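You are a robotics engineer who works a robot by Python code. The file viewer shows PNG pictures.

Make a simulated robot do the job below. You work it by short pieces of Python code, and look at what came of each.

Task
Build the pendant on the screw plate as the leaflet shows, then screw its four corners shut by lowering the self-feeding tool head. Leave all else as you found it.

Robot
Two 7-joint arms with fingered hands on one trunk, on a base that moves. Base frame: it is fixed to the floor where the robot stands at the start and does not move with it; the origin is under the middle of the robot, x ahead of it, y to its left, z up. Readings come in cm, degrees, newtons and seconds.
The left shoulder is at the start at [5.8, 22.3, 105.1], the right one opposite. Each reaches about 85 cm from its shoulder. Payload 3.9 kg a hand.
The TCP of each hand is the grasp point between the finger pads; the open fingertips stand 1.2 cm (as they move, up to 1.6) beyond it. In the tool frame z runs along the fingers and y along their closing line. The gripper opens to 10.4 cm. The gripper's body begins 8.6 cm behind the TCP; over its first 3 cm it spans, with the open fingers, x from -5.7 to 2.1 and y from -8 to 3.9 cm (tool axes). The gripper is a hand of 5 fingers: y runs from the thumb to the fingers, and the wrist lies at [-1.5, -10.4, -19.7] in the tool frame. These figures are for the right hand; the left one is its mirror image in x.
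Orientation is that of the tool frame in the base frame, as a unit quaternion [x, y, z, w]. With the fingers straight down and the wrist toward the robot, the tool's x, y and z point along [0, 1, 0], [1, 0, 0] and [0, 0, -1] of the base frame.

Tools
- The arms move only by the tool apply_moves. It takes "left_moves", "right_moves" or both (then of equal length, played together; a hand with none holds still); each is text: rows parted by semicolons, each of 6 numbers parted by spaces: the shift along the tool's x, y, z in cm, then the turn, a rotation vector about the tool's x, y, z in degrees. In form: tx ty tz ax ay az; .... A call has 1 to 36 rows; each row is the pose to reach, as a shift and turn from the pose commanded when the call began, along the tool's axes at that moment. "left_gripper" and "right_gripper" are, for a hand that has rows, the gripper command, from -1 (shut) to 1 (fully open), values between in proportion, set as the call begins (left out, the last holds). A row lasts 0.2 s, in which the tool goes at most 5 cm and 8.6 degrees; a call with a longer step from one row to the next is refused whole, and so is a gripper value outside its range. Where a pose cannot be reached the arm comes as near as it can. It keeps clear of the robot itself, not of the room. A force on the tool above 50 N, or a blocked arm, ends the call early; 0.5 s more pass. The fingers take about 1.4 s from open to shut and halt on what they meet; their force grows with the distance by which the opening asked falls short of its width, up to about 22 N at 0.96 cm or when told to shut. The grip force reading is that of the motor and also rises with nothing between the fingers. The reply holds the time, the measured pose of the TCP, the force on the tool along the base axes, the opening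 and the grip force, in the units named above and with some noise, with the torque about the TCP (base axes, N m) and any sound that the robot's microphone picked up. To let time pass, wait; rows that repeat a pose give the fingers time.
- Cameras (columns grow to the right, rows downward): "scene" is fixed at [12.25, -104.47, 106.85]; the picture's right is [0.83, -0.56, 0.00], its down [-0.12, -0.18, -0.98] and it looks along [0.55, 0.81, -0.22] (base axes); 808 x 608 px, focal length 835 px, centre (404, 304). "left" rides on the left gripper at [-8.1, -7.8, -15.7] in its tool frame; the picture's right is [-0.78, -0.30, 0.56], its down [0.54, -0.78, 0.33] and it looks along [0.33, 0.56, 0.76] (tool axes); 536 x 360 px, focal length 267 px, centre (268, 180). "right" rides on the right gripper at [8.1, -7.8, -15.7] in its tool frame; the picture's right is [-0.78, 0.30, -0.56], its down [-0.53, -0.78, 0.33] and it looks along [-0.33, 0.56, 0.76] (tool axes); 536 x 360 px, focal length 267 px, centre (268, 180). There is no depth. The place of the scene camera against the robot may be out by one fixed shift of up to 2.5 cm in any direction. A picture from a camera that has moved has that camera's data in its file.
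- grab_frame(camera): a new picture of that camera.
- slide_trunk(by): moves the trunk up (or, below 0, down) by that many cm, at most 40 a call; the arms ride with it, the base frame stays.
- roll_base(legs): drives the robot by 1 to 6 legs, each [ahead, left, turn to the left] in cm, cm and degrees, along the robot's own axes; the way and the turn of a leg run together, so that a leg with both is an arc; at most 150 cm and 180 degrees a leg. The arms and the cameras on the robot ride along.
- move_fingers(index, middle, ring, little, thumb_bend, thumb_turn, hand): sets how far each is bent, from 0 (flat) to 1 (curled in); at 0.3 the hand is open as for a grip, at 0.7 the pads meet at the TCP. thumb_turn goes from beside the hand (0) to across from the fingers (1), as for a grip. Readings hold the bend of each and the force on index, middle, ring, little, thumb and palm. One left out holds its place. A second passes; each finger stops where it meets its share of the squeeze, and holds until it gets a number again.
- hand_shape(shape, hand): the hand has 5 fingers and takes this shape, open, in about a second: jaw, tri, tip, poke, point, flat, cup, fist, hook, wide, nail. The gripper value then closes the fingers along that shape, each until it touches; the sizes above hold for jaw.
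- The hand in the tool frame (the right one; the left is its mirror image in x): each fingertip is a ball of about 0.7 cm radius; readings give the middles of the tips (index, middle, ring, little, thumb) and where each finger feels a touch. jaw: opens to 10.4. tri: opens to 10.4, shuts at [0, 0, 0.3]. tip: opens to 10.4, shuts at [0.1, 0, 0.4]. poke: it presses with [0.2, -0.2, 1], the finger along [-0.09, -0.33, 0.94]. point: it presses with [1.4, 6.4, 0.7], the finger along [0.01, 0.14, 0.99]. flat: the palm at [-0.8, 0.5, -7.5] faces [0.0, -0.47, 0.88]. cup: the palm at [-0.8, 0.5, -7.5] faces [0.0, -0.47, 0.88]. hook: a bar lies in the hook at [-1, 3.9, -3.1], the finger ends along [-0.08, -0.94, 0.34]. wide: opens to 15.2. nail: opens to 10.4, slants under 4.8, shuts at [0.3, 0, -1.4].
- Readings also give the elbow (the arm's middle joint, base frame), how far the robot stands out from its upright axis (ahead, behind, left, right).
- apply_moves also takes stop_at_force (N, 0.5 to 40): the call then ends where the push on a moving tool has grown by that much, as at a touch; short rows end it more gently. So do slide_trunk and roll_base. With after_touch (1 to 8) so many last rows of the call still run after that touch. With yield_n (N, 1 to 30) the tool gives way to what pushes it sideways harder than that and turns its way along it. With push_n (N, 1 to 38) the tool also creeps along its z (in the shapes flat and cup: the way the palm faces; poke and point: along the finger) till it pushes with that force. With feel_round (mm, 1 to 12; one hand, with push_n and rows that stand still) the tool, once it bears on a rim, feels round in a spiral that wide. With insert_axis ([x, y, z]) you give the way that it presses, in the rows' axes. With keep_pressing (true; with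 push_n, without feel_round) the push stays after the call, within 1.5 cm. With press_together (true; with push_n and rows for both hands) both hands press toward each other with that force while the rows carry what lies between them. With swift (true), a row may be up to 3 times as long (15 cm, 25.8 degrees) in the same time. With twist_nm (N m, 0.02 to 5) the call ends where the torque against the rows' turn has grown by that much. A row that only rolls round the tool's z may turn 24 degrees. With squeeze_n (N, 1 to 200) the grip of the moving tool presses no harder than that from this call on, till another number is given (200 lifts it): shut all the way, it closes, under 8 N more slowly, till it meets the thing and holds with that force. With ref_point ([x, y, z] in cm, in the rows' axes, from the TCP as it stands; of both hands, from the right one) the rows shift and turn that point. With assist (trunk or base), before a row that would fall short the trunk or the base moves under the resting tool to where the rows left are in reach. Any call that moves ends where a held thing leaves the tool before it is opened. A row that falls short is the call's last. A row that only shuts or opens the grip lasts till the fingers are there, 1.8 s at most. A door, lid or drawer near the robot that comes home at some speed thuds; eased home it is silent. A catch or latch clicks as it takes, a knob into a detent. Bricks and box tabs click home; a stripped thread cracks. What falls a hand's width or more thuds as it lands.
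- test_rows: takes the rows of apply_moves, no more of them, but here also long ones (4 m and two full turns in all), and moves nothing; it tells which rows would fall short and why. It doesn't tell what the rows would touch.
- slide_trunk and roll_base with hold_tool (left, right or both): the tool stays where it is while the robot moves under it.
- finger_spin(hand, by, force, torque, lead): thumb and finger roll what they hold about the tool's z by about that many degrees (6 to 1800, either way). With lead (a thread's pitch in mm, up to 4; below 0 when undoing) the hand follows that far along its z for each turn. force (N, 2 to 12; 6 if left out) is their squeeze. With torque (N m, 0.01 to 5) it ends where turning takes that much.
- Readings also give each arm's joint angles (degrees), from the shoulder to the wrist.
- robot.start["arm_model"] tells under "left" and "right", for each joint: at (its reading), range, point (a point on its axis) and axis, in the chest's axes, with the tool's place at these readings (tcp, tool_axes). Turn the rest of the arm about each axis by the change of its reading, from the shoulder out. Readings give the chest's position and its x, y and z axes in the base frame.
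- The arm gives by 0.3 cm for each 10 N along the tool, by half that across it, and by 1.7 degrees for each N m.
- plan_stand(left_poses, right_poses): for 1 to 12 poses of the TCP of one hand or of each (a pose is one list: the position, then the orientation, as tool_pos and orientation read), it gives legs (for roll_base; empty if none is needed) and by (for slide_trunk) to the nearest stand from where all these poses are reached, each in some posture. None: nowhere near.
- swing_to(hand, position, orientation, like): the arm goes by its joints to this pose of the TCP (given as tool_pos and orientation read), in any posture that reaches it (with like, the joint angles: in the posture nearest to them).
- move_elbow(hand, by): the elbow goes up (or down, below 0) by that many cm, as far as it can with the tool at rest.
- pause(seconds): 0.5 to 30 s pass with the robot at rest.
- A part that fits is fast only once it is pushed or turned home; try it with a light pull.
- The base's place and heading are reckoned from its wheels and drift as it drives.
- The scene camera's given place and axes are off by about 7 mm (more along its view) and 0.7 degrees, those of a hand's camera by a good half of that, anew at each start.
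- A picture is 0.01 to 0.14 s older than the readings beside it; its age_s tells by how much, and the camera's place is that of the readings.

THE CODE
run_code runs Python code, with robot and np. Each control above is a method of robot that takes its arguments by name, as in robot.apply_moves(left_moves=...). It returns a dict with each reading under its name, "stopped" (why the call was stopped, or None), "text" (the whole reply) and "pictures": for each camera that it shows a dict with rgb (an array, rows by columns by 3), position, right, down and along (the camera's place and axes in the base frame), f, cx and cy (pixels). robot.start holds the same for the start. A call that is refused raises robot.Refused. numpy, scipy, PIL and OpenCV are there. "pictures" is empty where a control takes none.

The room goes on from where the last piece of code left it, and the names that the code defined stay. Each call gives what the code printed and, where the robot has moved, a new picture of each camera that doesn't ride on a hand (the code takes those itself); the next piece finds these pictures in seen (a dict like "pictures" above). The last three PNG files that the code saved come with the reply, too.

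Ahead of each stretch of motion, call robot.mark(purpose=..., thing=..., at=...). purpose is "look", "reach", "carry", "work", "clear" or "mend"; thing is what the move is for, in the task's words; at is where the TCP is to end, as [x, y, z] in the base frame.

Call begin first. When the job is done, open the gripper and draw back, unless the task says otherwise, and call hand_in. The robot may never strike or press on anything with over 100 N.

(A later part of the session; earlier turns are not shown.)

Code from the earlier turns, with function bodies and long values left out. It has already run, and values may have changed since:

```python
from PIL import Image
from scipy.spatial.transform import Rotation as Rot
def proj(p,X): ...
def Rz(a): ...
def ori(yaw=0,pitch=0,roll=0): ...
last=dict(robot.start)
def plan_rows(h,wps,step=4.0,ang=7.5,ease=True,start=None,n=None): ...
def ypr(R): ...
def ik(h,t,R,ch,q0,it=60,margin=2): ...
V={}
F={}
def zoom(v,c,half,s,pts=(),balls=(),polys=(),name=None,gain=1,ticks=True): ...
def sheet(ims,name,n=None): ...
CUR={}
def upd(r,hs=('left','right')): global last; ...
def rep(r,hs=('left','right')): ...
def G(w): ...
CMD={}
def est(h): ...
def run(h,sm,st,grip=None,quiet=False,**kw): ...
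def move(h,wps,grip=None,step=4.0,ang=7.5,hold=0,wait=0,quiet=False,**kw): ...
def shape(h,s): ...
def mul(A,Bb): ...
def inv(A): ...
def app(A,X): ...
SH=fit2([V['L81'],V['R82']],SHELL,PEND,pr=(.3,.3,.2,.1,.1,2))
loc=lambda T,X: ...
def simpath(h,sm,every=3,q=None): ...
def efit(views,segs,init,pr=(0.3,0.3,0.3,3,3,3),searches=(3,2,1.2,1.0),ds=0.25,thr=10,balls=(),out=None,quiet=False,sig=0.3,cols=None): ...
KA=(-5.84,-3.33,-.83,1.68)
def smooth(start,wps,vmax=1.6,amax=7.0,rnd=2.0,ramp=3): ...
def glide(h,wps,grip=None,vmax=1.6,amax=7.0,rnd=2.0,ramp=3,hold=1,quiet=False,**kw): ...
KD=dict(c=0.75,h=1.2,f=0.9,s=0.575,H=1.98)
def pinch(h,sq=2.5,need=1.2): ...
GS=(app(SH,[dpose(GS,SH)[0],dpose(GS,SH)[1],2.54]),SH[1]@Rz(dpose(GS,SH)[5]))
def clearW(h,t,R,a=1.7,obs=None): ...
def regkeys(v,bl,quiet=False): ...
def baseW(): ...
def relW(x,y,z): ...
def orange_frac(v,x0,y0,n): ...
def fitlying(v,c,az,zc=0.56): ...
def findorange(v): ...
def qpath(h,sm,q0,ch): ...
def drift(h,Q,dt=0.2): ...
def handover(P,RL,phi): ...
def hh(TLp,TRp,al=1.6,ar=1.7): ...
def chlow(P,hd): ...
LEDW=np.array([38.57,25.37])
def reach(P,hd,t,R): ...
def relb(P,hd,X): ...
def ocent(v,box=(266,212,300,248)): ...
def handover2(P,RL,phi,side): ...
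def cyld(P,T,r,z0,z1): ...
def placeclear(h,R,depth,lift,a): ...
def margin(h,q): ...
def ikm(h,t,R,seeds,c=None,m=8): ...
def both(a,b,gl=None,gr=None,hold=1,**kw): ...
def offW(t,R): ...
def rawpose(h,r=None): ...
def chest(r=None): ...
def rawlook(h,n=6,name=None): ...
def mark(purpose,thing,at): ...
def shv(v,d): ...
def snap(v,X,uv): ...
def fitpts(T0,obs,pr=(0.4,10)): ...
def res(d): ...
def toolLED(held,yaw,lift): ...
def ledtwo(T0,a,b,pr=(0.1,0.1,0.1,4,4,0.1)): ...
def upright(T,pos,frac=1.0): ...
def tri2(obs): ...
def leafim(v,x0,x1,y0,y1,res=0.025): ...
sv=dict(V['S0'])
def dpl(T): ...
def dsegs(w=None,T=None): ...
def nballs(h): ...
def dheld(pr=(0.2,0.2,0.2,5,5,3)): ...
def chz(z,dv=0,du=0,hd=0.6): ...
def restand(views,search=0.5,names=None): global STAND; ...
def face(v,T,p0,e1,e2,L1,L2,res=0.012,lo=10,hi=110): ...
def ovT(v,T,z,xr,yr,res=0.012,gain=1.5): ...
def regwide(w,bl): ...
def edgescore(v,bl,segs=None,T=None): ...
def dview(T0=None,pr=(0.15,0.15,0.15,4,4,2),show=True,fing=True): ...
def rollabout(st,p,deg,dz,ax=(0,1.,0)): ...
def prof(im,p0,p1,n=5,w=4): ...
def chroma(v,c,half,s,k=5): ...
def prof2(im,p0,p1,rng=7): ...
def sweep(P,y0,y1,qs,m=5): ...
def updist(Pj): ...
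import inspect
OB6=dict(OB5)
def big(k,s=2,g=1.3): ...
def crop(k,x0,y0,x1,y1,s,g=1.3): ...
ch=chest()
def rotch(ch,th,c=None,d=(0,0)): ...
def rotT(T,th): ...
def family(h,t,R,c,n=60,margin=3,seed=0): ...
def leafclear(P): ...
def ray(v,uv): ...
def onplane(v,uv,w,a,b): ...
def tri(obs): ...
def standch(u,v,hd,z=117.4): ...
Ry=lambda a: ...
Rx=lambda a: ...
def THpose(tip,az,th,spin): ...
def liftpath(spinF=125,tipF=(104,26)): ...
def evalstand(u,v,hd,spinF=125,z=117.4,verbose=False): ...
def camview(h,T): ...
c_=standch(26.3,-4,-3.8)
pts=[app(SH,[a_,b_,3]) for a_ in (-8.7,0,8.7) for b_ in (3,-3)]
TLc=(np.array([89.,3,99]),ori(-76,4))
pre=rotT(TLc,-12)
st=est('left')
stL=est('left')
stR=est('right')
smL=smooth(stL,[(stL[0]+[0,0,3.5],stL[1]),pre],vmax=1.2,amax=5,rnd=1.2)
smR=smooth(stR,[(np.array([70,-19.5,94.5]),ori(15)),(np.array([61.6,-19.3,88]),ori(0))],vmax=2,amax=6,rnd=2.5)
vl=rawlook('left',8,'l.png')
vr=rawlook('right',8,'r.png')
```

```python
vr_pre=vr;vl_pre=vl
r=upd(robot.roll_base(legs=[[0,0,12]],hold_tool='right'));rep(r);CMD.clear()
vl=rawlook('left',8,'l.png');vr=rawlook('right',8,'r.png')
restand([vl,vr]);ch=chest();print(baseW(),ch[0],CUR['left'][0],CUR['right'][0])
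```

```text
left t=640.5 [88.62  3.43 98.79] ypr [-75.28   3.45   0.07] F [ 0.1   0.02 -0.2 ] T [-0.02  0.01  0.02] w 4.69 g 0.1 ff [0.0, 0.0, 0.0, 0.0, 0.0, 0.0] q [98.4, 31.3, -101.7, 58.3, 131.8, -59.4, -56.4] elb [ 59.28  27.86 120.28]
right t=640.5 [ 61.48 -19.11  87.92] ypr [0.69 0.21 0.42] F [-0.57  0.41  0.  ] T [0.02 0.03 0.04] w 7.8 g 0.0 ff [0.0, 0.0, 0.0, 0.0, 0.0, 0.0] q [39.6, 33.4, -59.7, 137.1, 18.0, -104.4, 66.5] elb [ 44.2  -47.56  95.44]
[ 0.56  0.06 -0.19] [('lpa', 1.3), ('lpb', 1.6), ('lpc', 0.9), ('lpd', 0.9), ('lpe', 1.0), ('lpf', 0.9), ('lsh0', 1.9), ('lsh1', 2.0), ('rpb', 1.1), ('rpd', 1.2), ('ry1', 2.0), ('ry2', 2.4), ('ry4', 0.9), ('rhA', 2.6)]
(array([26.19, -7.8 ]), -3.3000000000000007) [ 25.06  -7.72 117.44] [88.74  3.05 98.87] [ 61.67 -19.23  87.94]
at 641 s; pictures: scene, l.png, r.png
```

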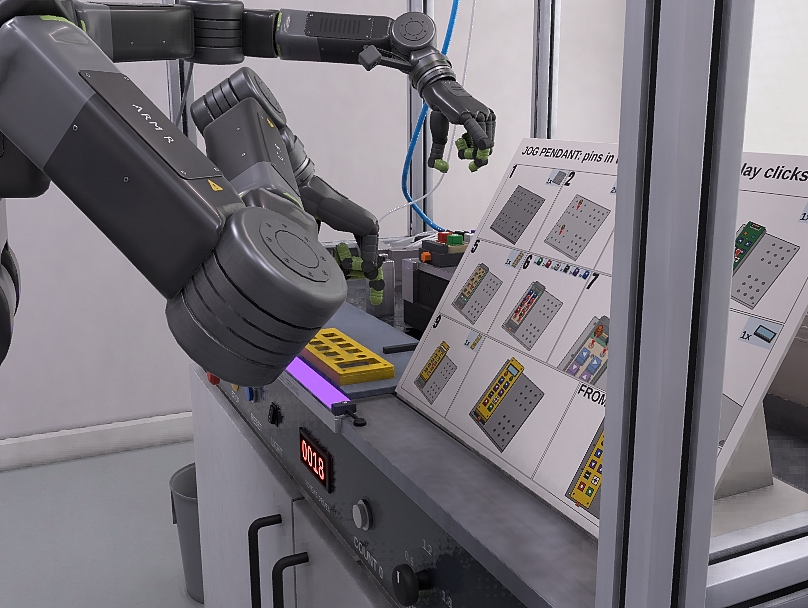

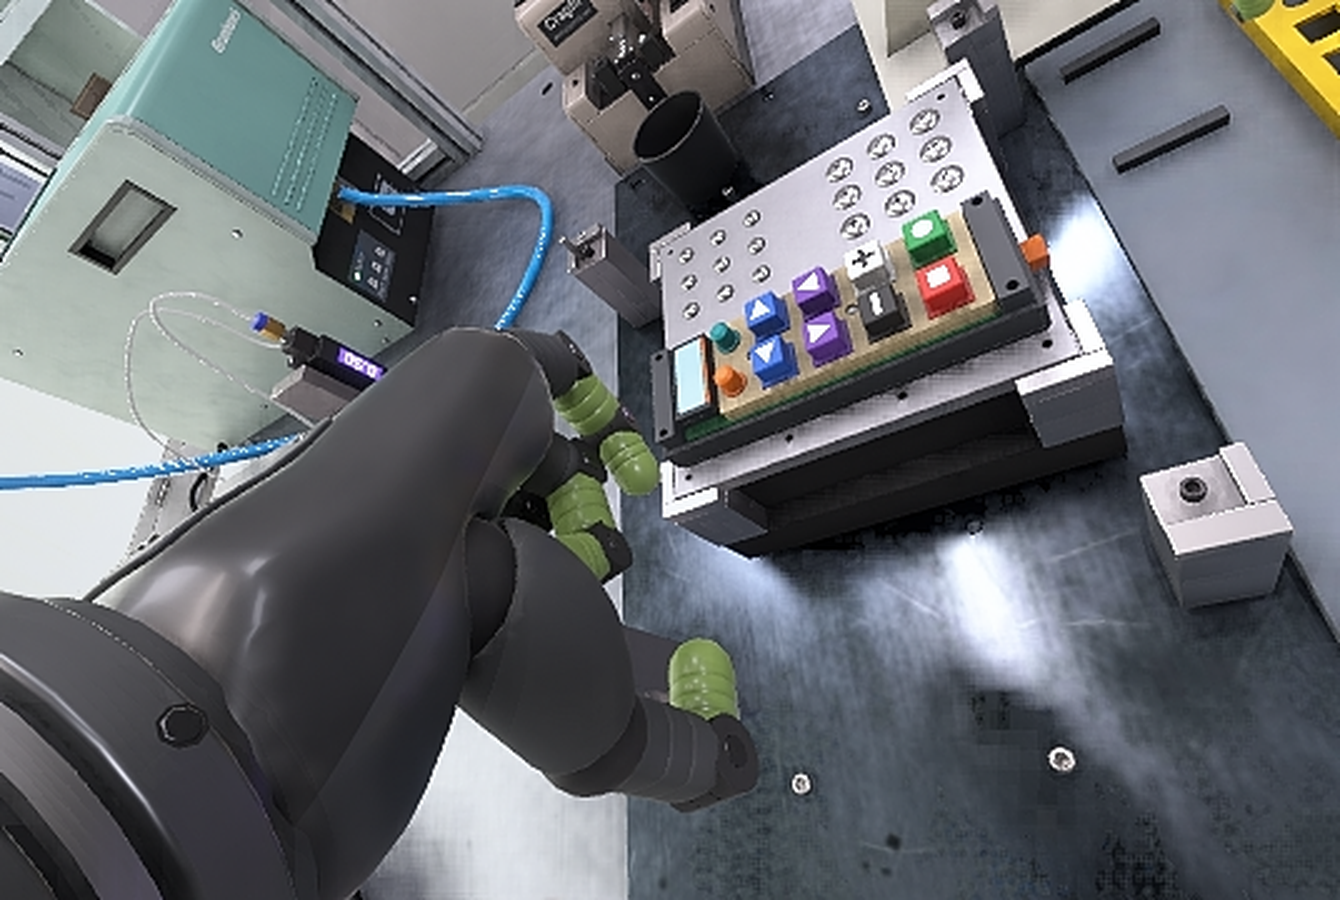

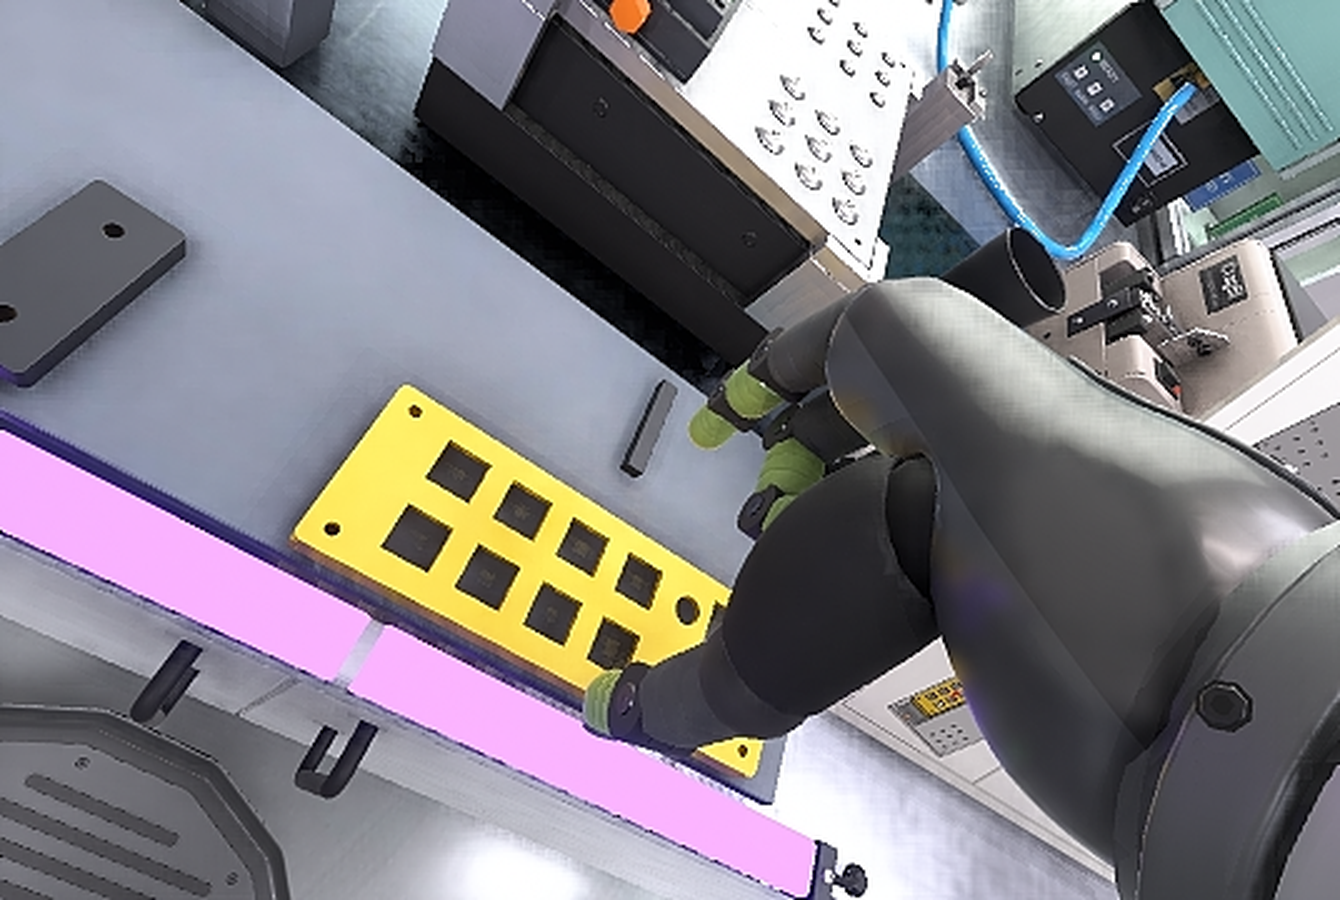

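```python
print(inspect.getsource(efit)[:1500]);print(dsegs[:2],len(dsegs))
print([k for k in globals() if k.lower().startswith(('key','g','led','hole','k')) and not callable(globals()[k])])
print({k:F[k]['X'] for k in ('y1','y2','y3','y4')})
CV=(np.array([61.1,-19.49,82.45]),Rz(-90.2))
sheet([ovT(vr,CV,0,(-9.5,9.5),(-7.5,4),res=0.018,gain=1.0),ovT(vr_pre,CV,0,(-9.5,9.5),(-7.5,4),res=0.018,gain=1.0)],'z.png')
```

```text
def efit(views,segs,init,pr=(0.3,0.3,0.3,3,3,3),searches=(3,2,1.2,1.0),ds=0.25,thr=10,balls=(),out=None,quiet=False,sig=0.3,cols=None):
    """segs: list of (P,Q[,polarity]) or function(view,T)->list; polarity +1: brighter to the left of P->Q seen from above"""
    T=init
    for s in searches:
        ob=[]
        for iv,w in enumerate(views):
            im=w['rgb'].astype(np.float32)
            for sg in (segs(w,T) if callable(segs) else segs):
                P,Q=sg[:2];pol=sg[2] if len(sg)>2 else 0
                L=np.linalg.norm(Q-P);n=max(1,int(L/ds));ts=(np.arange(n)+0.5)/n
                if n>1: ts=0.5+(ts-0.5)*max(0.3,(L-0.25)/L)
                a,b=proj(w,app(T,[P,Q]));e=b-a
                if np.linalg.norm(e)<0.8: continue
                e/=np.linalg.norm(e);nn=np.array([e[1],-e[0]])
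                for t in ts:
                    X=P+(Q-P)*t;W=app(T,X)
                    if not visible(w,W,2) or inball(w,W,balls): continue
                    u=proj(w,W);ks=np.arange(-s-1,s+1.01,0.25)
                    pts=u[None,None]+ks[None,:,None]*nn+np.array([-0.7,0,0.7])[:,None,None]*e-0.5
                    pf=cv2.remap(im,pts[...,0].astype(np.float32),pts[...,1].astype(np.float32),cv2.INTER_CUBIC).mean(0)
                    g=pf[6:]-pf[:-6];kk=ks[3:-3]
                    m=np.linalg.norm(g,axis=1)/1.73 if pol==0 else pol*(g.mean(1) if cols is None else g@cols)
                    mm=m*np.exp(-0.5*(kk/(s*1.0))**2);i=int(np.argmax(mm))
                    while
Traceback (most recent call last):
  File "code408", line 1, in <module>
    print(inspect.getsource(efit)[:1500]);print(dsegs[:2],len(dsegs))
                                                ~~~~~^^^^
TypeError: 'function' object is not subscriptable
at 641 s; pictures: none, as the robot has not moved
```

```python
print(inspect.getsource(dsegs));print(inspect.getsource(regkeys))
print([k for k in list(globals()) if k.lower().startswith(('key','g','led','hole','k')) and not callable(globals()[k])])
print({k:F[k]['X'] for k in ('y1','y2','y3','y4')})
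CV=(np.array([61.1,-19.49,82.45]),Rz(-90.2))
sheet([ovT(vr,CV,0,(-9.5,9.5),(-7.5,4),res=0.018,gain=1.0),ovT(vr_pre,CV,0,(-9.5,9.5),(-7.5,4),res=0.018,gain=1.0)],'z.png')
```

```text
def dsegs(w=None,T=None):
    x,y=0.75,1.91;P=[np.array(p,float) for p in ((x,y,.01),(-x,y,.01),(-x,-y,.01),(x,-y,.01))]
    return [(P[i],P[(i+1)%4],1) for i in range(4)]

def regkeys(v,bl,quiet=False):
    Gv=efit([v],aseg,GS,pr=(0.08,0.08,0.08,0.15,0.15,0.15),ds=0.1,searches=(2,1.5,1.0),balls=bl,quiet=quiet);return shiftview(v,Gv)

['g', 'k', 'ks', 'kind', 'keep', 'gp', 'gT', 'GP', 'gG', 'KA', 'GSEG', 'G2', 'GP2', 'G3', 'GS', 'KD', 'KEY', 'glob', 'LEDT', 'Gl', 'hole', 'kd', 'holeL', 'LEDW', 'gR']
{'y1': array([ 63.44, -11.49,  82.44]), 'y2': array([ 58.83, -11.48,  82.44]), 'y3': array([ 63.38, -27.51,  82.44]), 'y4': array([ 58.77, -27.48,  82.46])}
at 641 s; pictures: z.png
```

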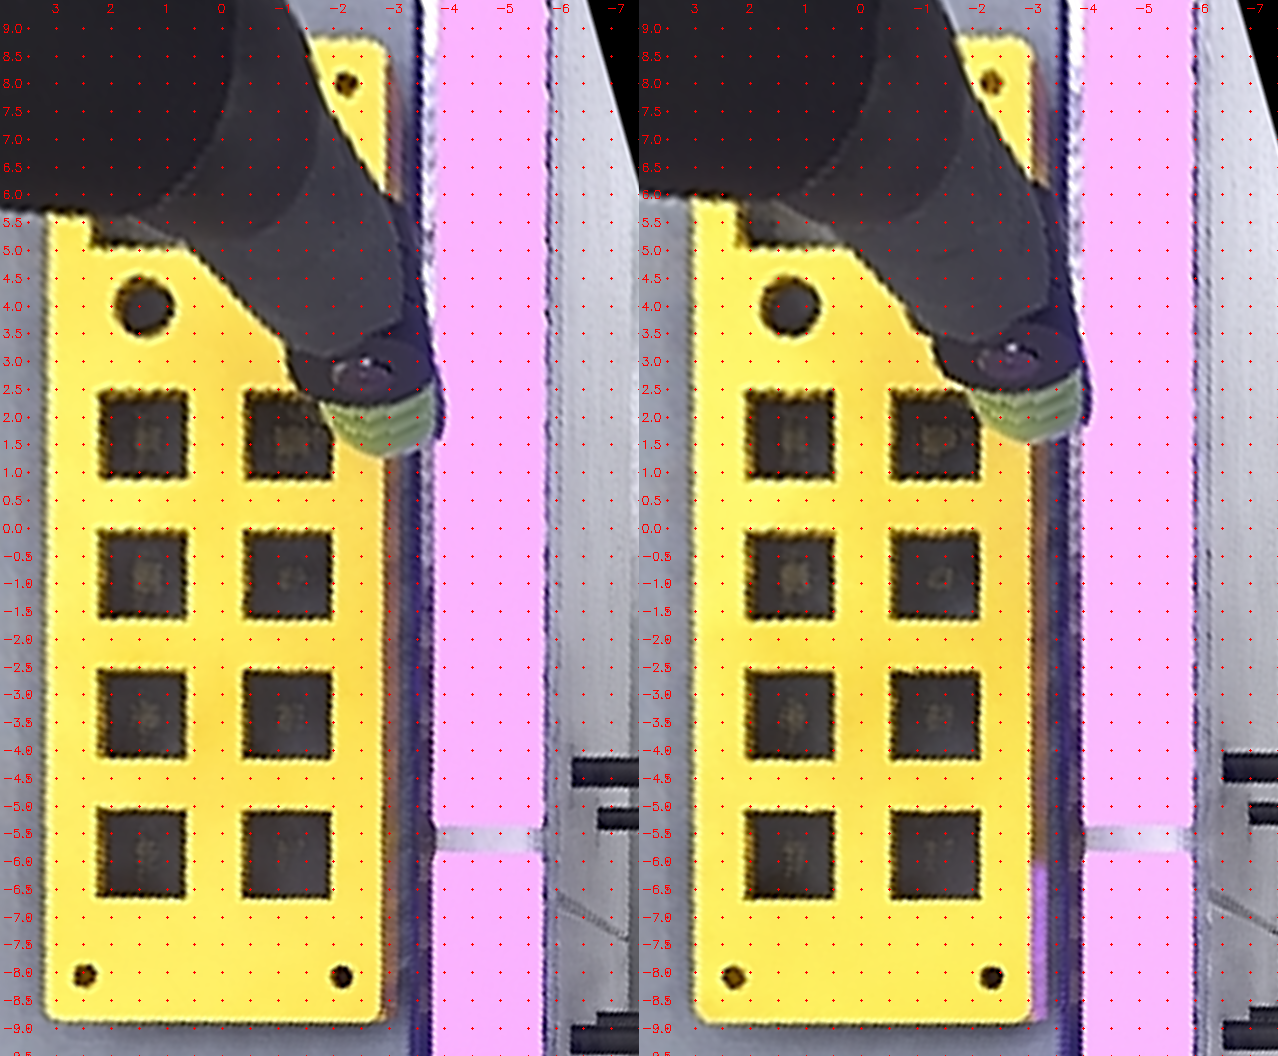

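```python
print(KA,LEDW,KD, [loc(SH,app(GS,[a_,0,0])) for a_ in KA])
def sqr(cx,cy,hx,hy,pol):
    P=[np.array(p,float) for p in ((cx+hx,cy+hy,0),(cx-hx,cy+hy,0),(cx-hx,cy-hy,0),(cx+hx,cy-hy,0))];return [(P[i],P[(i+1)%4],pol) for i in range(4)]
def circ(cx,cy,r,pol,n=8):
    P=[np.array([cx+r*np.cos(t),cy+r*np.sin(t),0]) for t in np.arange(n)*2*np.pi/n];return [(P[i],P[(i+1)%n],pol) for i in range(n)]
CA=[-5.82,-3.3,-0.78,1.74]
def csegs(w=None,T=None):
    S=[]
    for a_ in CA:
        for b_ in (1.3,-1.3): S+=sqr(a_,b_,0.8,0.8,-1)
    S+=sqr(6.1,0,1.05,2.25,-1)
    for b_ in (1.3,-1.3): S+=circ(4.03,b_,0.58,-1)
    return S
ycol=np.array([0.5,0.5,-0.3])
def cpl(T): return [app(T,[s[0],s[1]]) for s in csegs()]+[app(T,[s[0] for s in sqr(0,0,8.87,3.0,1)])]+[app(T,[s[0] for s in circ(a_,b_,0.2,1)]) for a_ in (8,-8) for b_ in (2.3,-2.3)]
vr['nomask']=False
CV=efit([vr],csegs,CV,pr=(0.3,0.3,0.01,0.1,0.1,2),ds=0.2,searches=(3,2,1),cols=ycol,balls=[(app(CUR['right'],[0,-4.6,z_]),1.3) for z_ in (0.3,-1.5,-3)]);print(CV[0],np.degrees(np.arctan2(CV[1][1,0],CV[1][0,0])))
zoom(vr,proj(vr,CV[0])-[15,0],105,6,polys=cpl(CV),name='z.png')
s0=dict(sv);s0['rgb']=robot.start['pictures']['scene']['rgb']
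print(tri([(vr,(383/2.5,626/2.5)),(s0,(289,351.5))]),tri([(vr,(352/2.5,685/2.5)),(s0,(274.5,353.5))]))
Image.fromarray(crop(s0,220,300,400,430,8)).save('z2.png')
```

```text
(-5.84, -3.33, -0.83, 1.68) [38.57 25.37] {'c': 0.725, 'h': 1.17, 'f': 0.89, 's': 0.575, 'H': 1.98} [array([-5.78,  0.05,  2.54]), array([-3.27,  0.05,  2.54]), array([-0.77,  0.04,  2.54]), array([1.74, 0.04, 2.54])]
efit d [ 0.13  0.06 -0.    0.03 -0.03 -0.26] [(229, 0.08)]
[ 61.23 -19.43  82.45] -90.46444041668416
(array([ 57.41, -14.18,  81.26]), array([-0.6,  0.7,  1.5, -0.4])) (array([ 55.62, -14.27,  81.26]), array([-0.4,  0.5,  1.2, -0.2]))
at 641 s; pictures: z.png, z2.png
```

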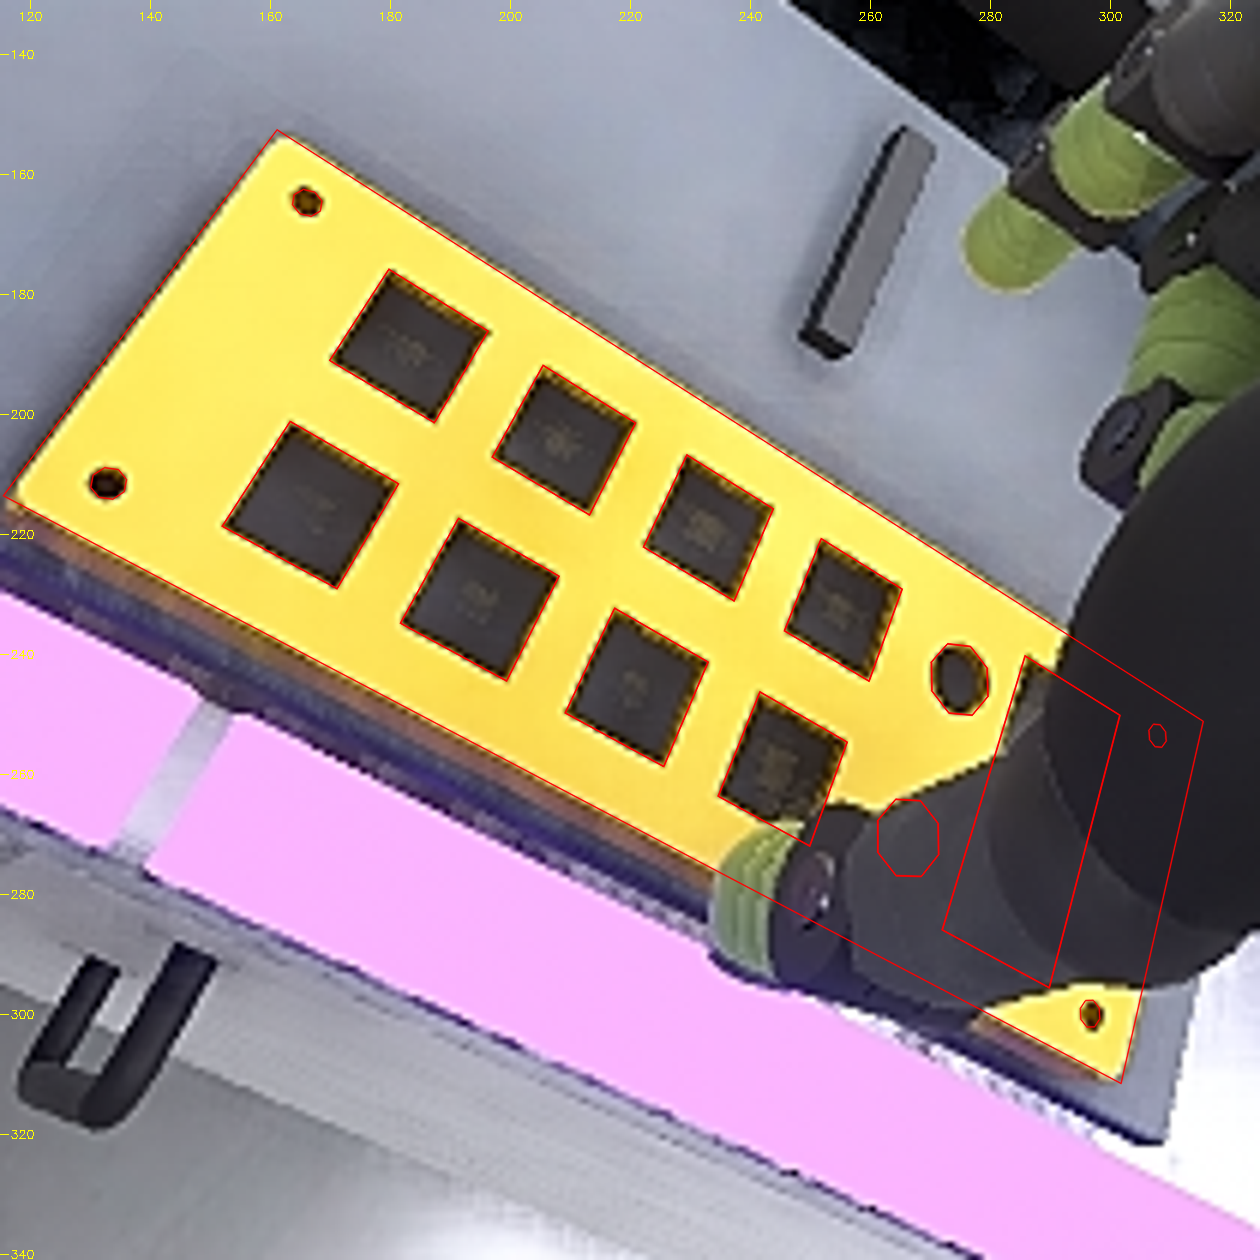

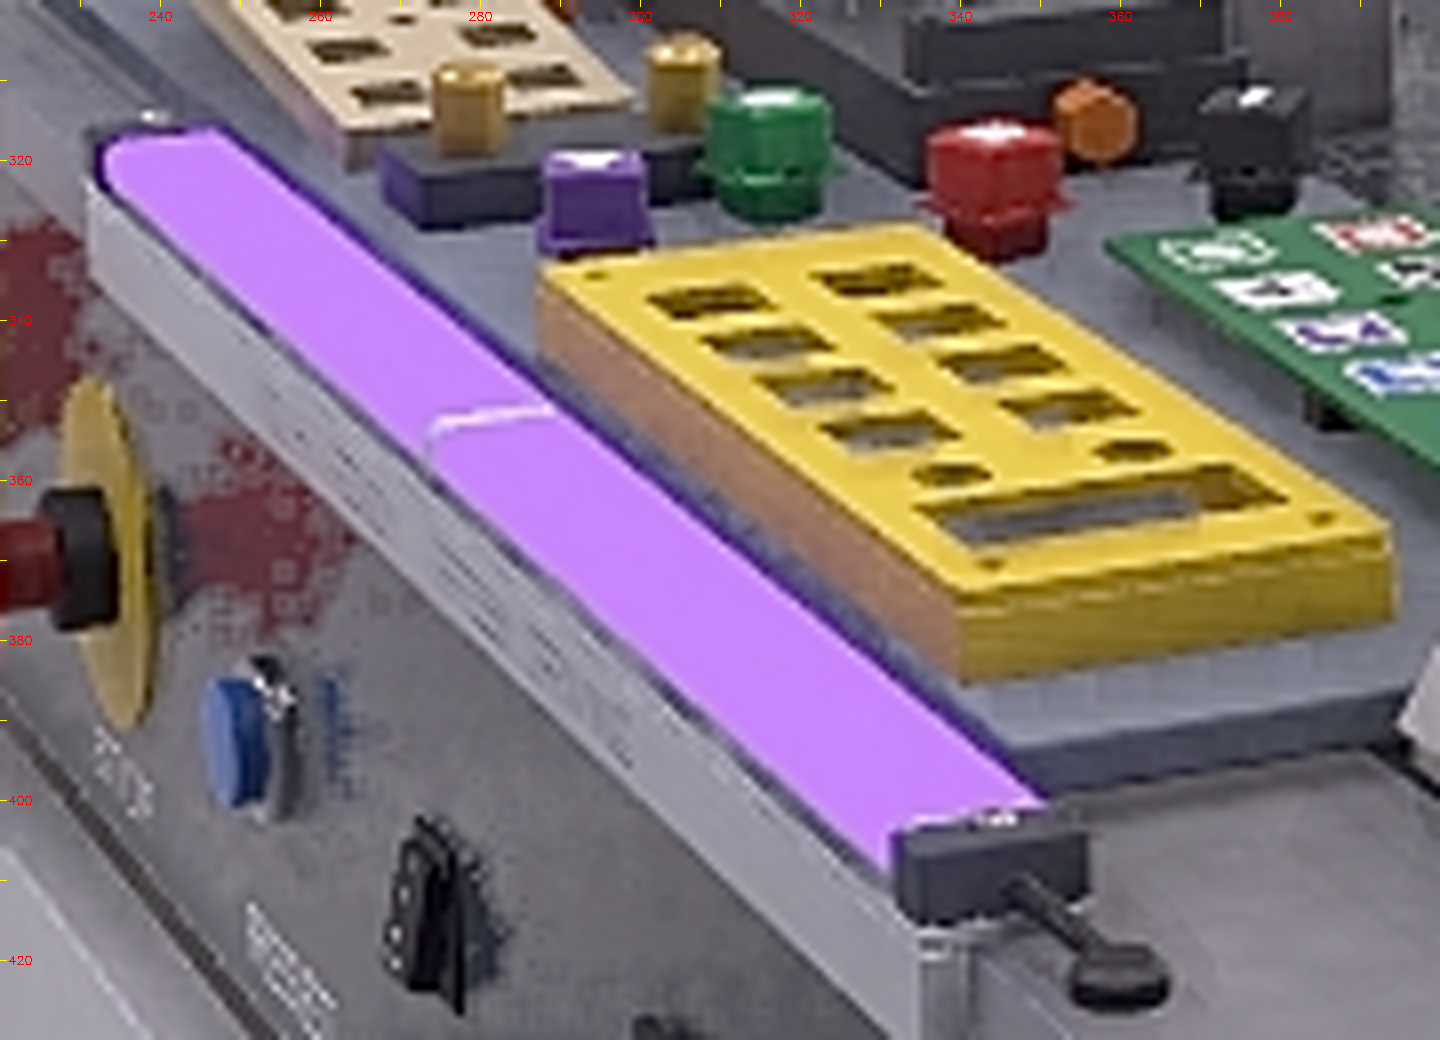

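```python
mark('reach','yellow cover',[61.2,-19.0,82.8])
r=shape('right','tri')
vr=rawlook('right',6);vr['nomask']=False
st=est('right');off=st[0]-CUR['right'][0]
Rg=ori(-0.46);pg=app(CV,[-0.42,0,0])
r=glide('right',[(np.r_[pg[:2],86]+off,Rg),(np.r_[pg[:2],84.2]+off,Rg)],grip=G(7.0),vmax=0.8,ramp=2,rnd=0.8,hold=2)
print(last['right_fingertips'])
vr=rawlook('right',8,'r.png');vr['nomask']=False
thb=lambda:[(app(CUR['right'],np.array(last['right_fingertips'][4])+[0,-0.2*k,-1.2*k]),1.2) for k in range(4)]+[(app(CUR['right'],last['right_fingertips'][i]),1.0) for i in (0,1)]
C1=efit([vr],csegs,CV,pr=(0.3,0.3,0.1,0.5,0.5,2),ds=0.2,searches=(3,2,1),cols=ycol,balls=thb());print(C1[0],loc(CUR['right'],C1[0]),Rot.from_matrix(CUR['right'][1].T@C1[1]@ori(90)).as_rotvec(degrees=True))
print([loc(C1,app(CUR['right'],p)) for p in last['right_fingertips']])
```

```text
[[0.81, 5.95, 0.33], [-0.92, 5.19, 0.38], [-2.5, -0.66, -5.62], [-3.58, -0.81, -6.21], [-0.04, -5.87, 0.16]] 9.4
right t=643.4 [ 61.02 -19.07  84.17] ypr [-0.24 -0.03  0.32] F [ 0.46 -0.33  0.3 ] T [ 0.   -0.03 -0.01] w 6.96 g 0.0 ff [0.0, 0.0, 0.0, 0.0, 0.1, 0.0] q [35.4, 34.3, -62.9, 134.3, 12.3, -99.2, 67.4] elb [ 42.07 -48.24  94.47]
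  >> right_mean force [-0.19, 0.25, -0.17]
[[0.89, 4.19, 0.42], [-0.92, 4.29, 0.38], [-2.47, -0.7, -5.54], [-3.58, -0.81, -6.21], [-0.03, -4.26, 0.33]]
efit d [-0.01 -0.05 -0.15  0.2  -0.36  0.24] [(202, 0.09)]
[ 61.22 -19.48  82.3 ] [-0.42 -0.03  1.8 ] [-0.42 -0.18  0.06]
[array([-1.31,  4.23,  1.35]), array([0.5 , 4.33, 1.38]), array([ 2.07, -0.61,  7.33]), array([ 3.18, -0.72,  8.  ]), array([-0.38, -4.22,  1.5 ])]
at 643 s; pictures: scene, r.png
```

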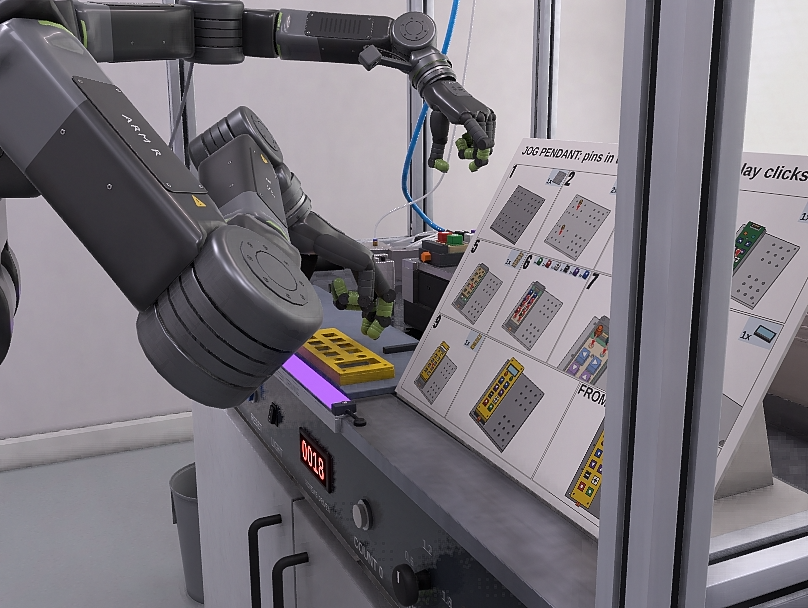

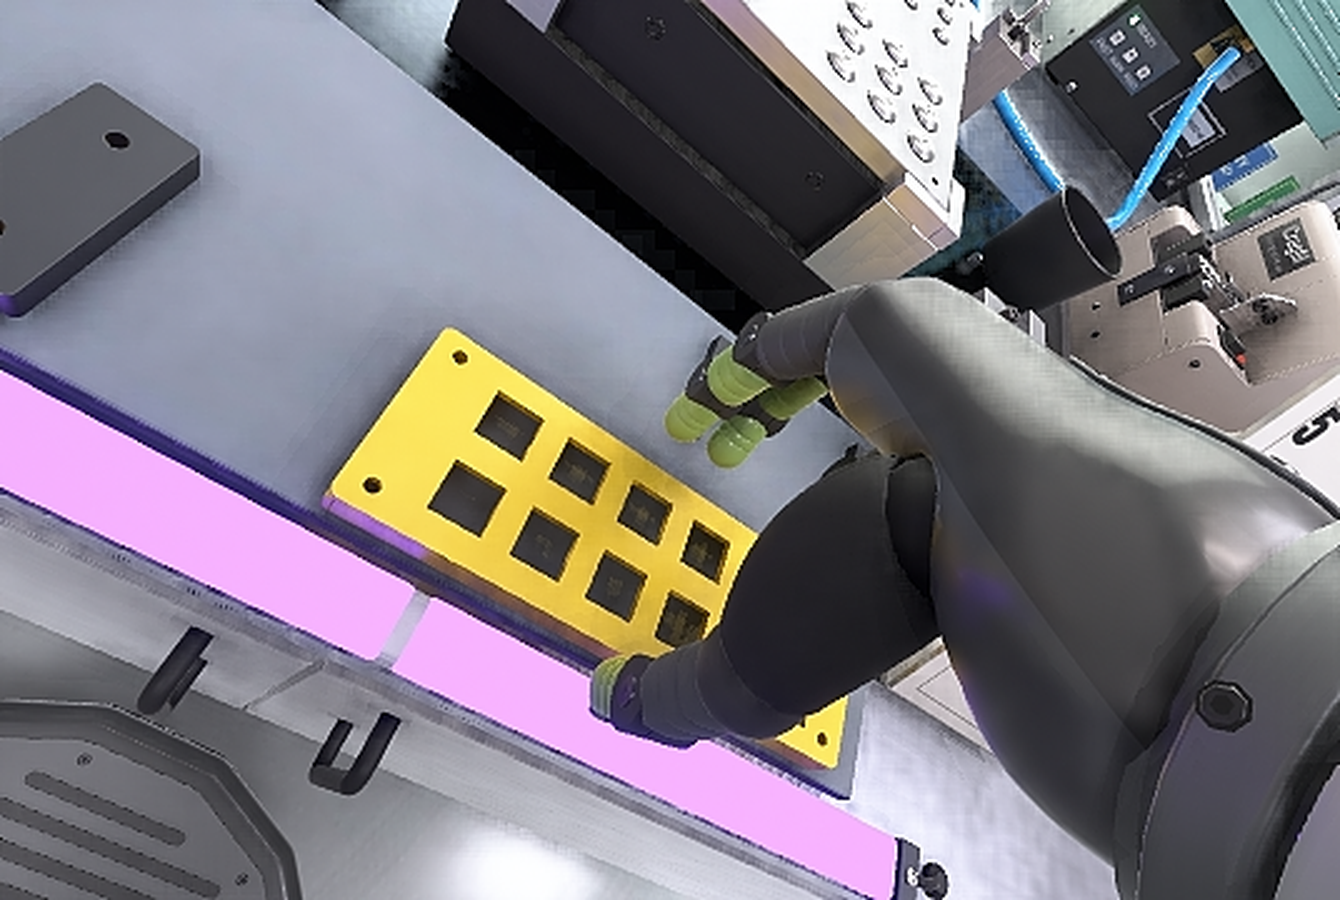

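```python
st=est('right')
r=move('right',[(st[0]+[0.15,0,-1.2],st[1]),(st[0]+[0.15,0,-2.05],st[1])],step=0.3,stop_at_force=2,hold=1)
vr=rawlook('right',8);vr['nomask']=False
C1=efit([vr],csegs,C1,pr=(0.3,0.3,0.1,0.5,0.5,2),ds=0.2,searches=(3,2,1),cols=ycol,balls=thb());print(C1[0],loc(CUR['right'],C1[0]),Rot.from_matrix(CUR['right'][1].T@C1[1]@ori(90)).as_rotvec(degrees=True))
print([loc(C1,app(CUR['right'],p)) for p in last['right_fingertips']])
zoom(vr,proj(vr,C1[0])-[15,0],105,6,polys=cpl(C1),name='z.png');None
```

```text
STOPPED: stopped in row 9 (right hand): the force on the tool changed by as much as was asked; the commanded pose now lies on the row's line, as far along as the tool got
right t=645.8 [ 61.08 -19.1   82.38] ypr [-0.33 -0.03  0.32] F [0.43 0.47 0.8 ] T [0.02 0.   0.  ] w 6.96 g 0.1 ff [0.1, 0.0, 0.0, 0.0, 0.4, 0.1] q [33.5, 34.9, -64.0, 132.4, 10.1, -95.8, 67.6] elb [ 41.11 -48.37  93.92]
  >> right_touch [None, None, None, None, [0.29, -4.84, 1.1]]
  >> stopped in row 9 (right hand) the force on the tool changed by as much as was asked; the commanded pose now lies on the row's line, as far along as the tool got
efit d [-0.03 -0.02  0.1  -0.2  -0.12 -0.07] [(195, 0.1)]
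[ 61.19 -19.5   82.4 ] [-0.36 -0.08 -0.08] [-0.57 -0.29  0.12]
[array([-1.26,  4.26, -0.53]), array([ 0.55,  4.37, -0.5 ]), array([ 2.14, -0.56,  5.46]), array([ 3.25, -0.66,  6.13]), array([-0.36, -4.18, -0.35])]
at 646 s; pictures: scene, z.png
```

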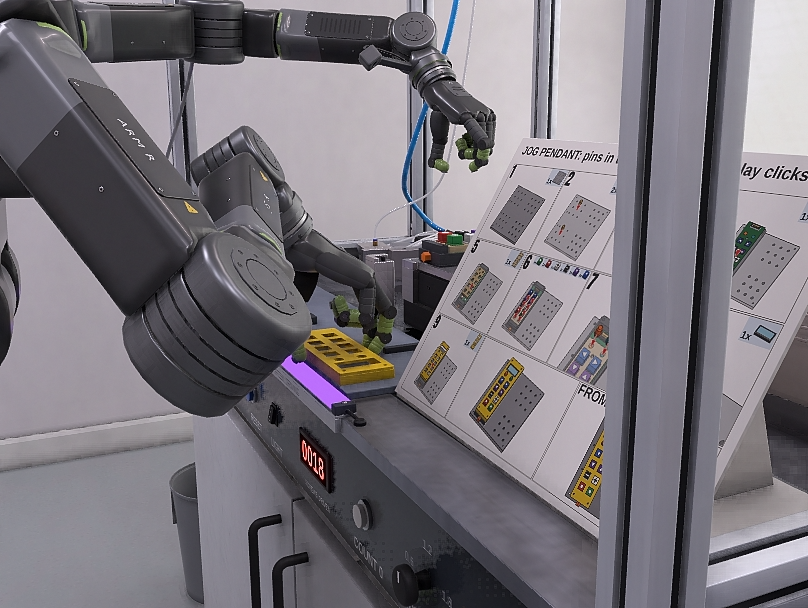

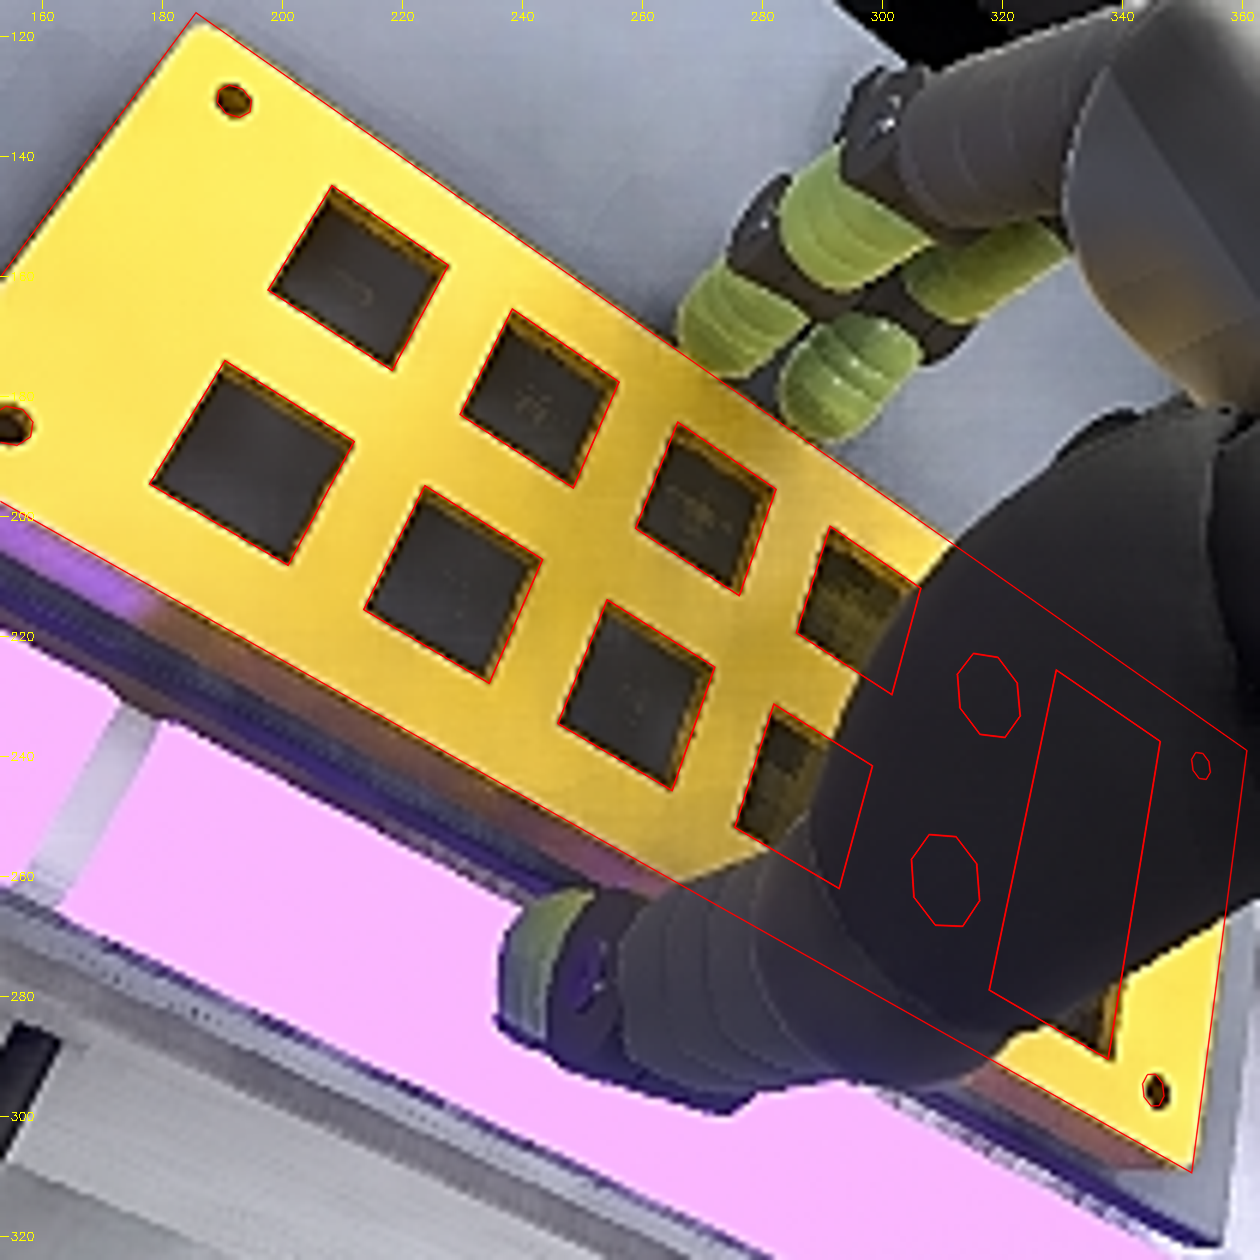

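```python
r=pinch('right',4,2.0);print(last['right_touch'])
mark('carry','yellow cover',[85.9,-9.75,92.0])
st=est('right')
r=move('right',[(st[0]+[0,0,0.3],st[1]),(st[0]+[0.1,0,1.8],st[1])],step=0.5,hold=1);print(last['right_touch'])
def cheld(h0,pr=(0.3,0.3,0.2,3,3,3)):
    vr=rawlook('right',8);vr['nomask']=False
    C=efit([vr],csegs,mul(CUR['right'],h0),pr=pr,ds=0.2,searches=(4,2,1),cols=ycol,balls=thb());h=mul(inv(CUR['right']),C)
    print('held',h[0],Rot.from_matrix(h[1]@ori(90)).as_rotvec(degrees=True));return vr,C,h
heldC=mul(inv(vr['tool']),C1)
vr,C2,heldC=cheld(heldC);zoom(vr,proj(vr,C2[0])-[15,0],105,6,polys=cpl(C2),name='z.png');None
```

```text
right t=647.3 [ 61.13 -19.11  82.42] ypr [-0.33 -0.03  0.32] F [-0.28 -0.15  0.1 ] T [-0.01  0.03  0.03] w 5.62 g 3.8 ff [1.7, 1.7, 0.0, 0.1, 4.2, 0.0] q [33.5, 34.9, -63.9, 132.3, 10.1, -95.9, 67.6] elb [ 41.07 -48.7   93.9 ]
  >> right_mean force [0.03, -0.1, 0.87]
  >> right_touch [[0.83, 2.9, 0.34], [-0.91, 2.8, 0.37], None, None, [0.11, -3.34, 0.51]]
[[0.92, 3.44, 0.39], [-0.97, 3.47, 0.35], [-2.49, -0.64, -6.09], [-3.61, -0.8, -6.65], [0.03, -3.71, 0.2]]
[[0.83, 2.9, 0.34], [-0.91, 2.8, 0.37], None, None, [0.11, -3.34, 0.51]]
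right t=649.0 [ 61.18 -19.14  84.22] ypr [-0.33 -0.03  0.32] F [-0.53 -0.49 -1.2 ] T [-0.02 -0.   -0.03] w 5.62 g 4.2 ff [1.8, 1.8, 0.0, 0.0, 3.6, 0.0] q [35.1, 34.2, -62.3, 134.1, 12.3, -99.0, 66.9] elb [ 42.22 -48.39  94.27]
  >> right_touch [[0.87, 2.87, 0.45], [-0.92, 2.97, 0.33], None, None, [-0.08, -3.07, 0.25]]
[[0.87, 2.87, 0.45], [-0.92, 2.97, 0.33], None, None, [-0.08, -3.07, 0.25]]
efit d [-0.13  0.03 -0.05 -0.64 -0.29 -0.38] [(201, 0.1)]
held [-0.33 -0.22 -0.02] [-0.86 -0.93  0.5 ]
at 649 s; pictures: scene, z.png
```

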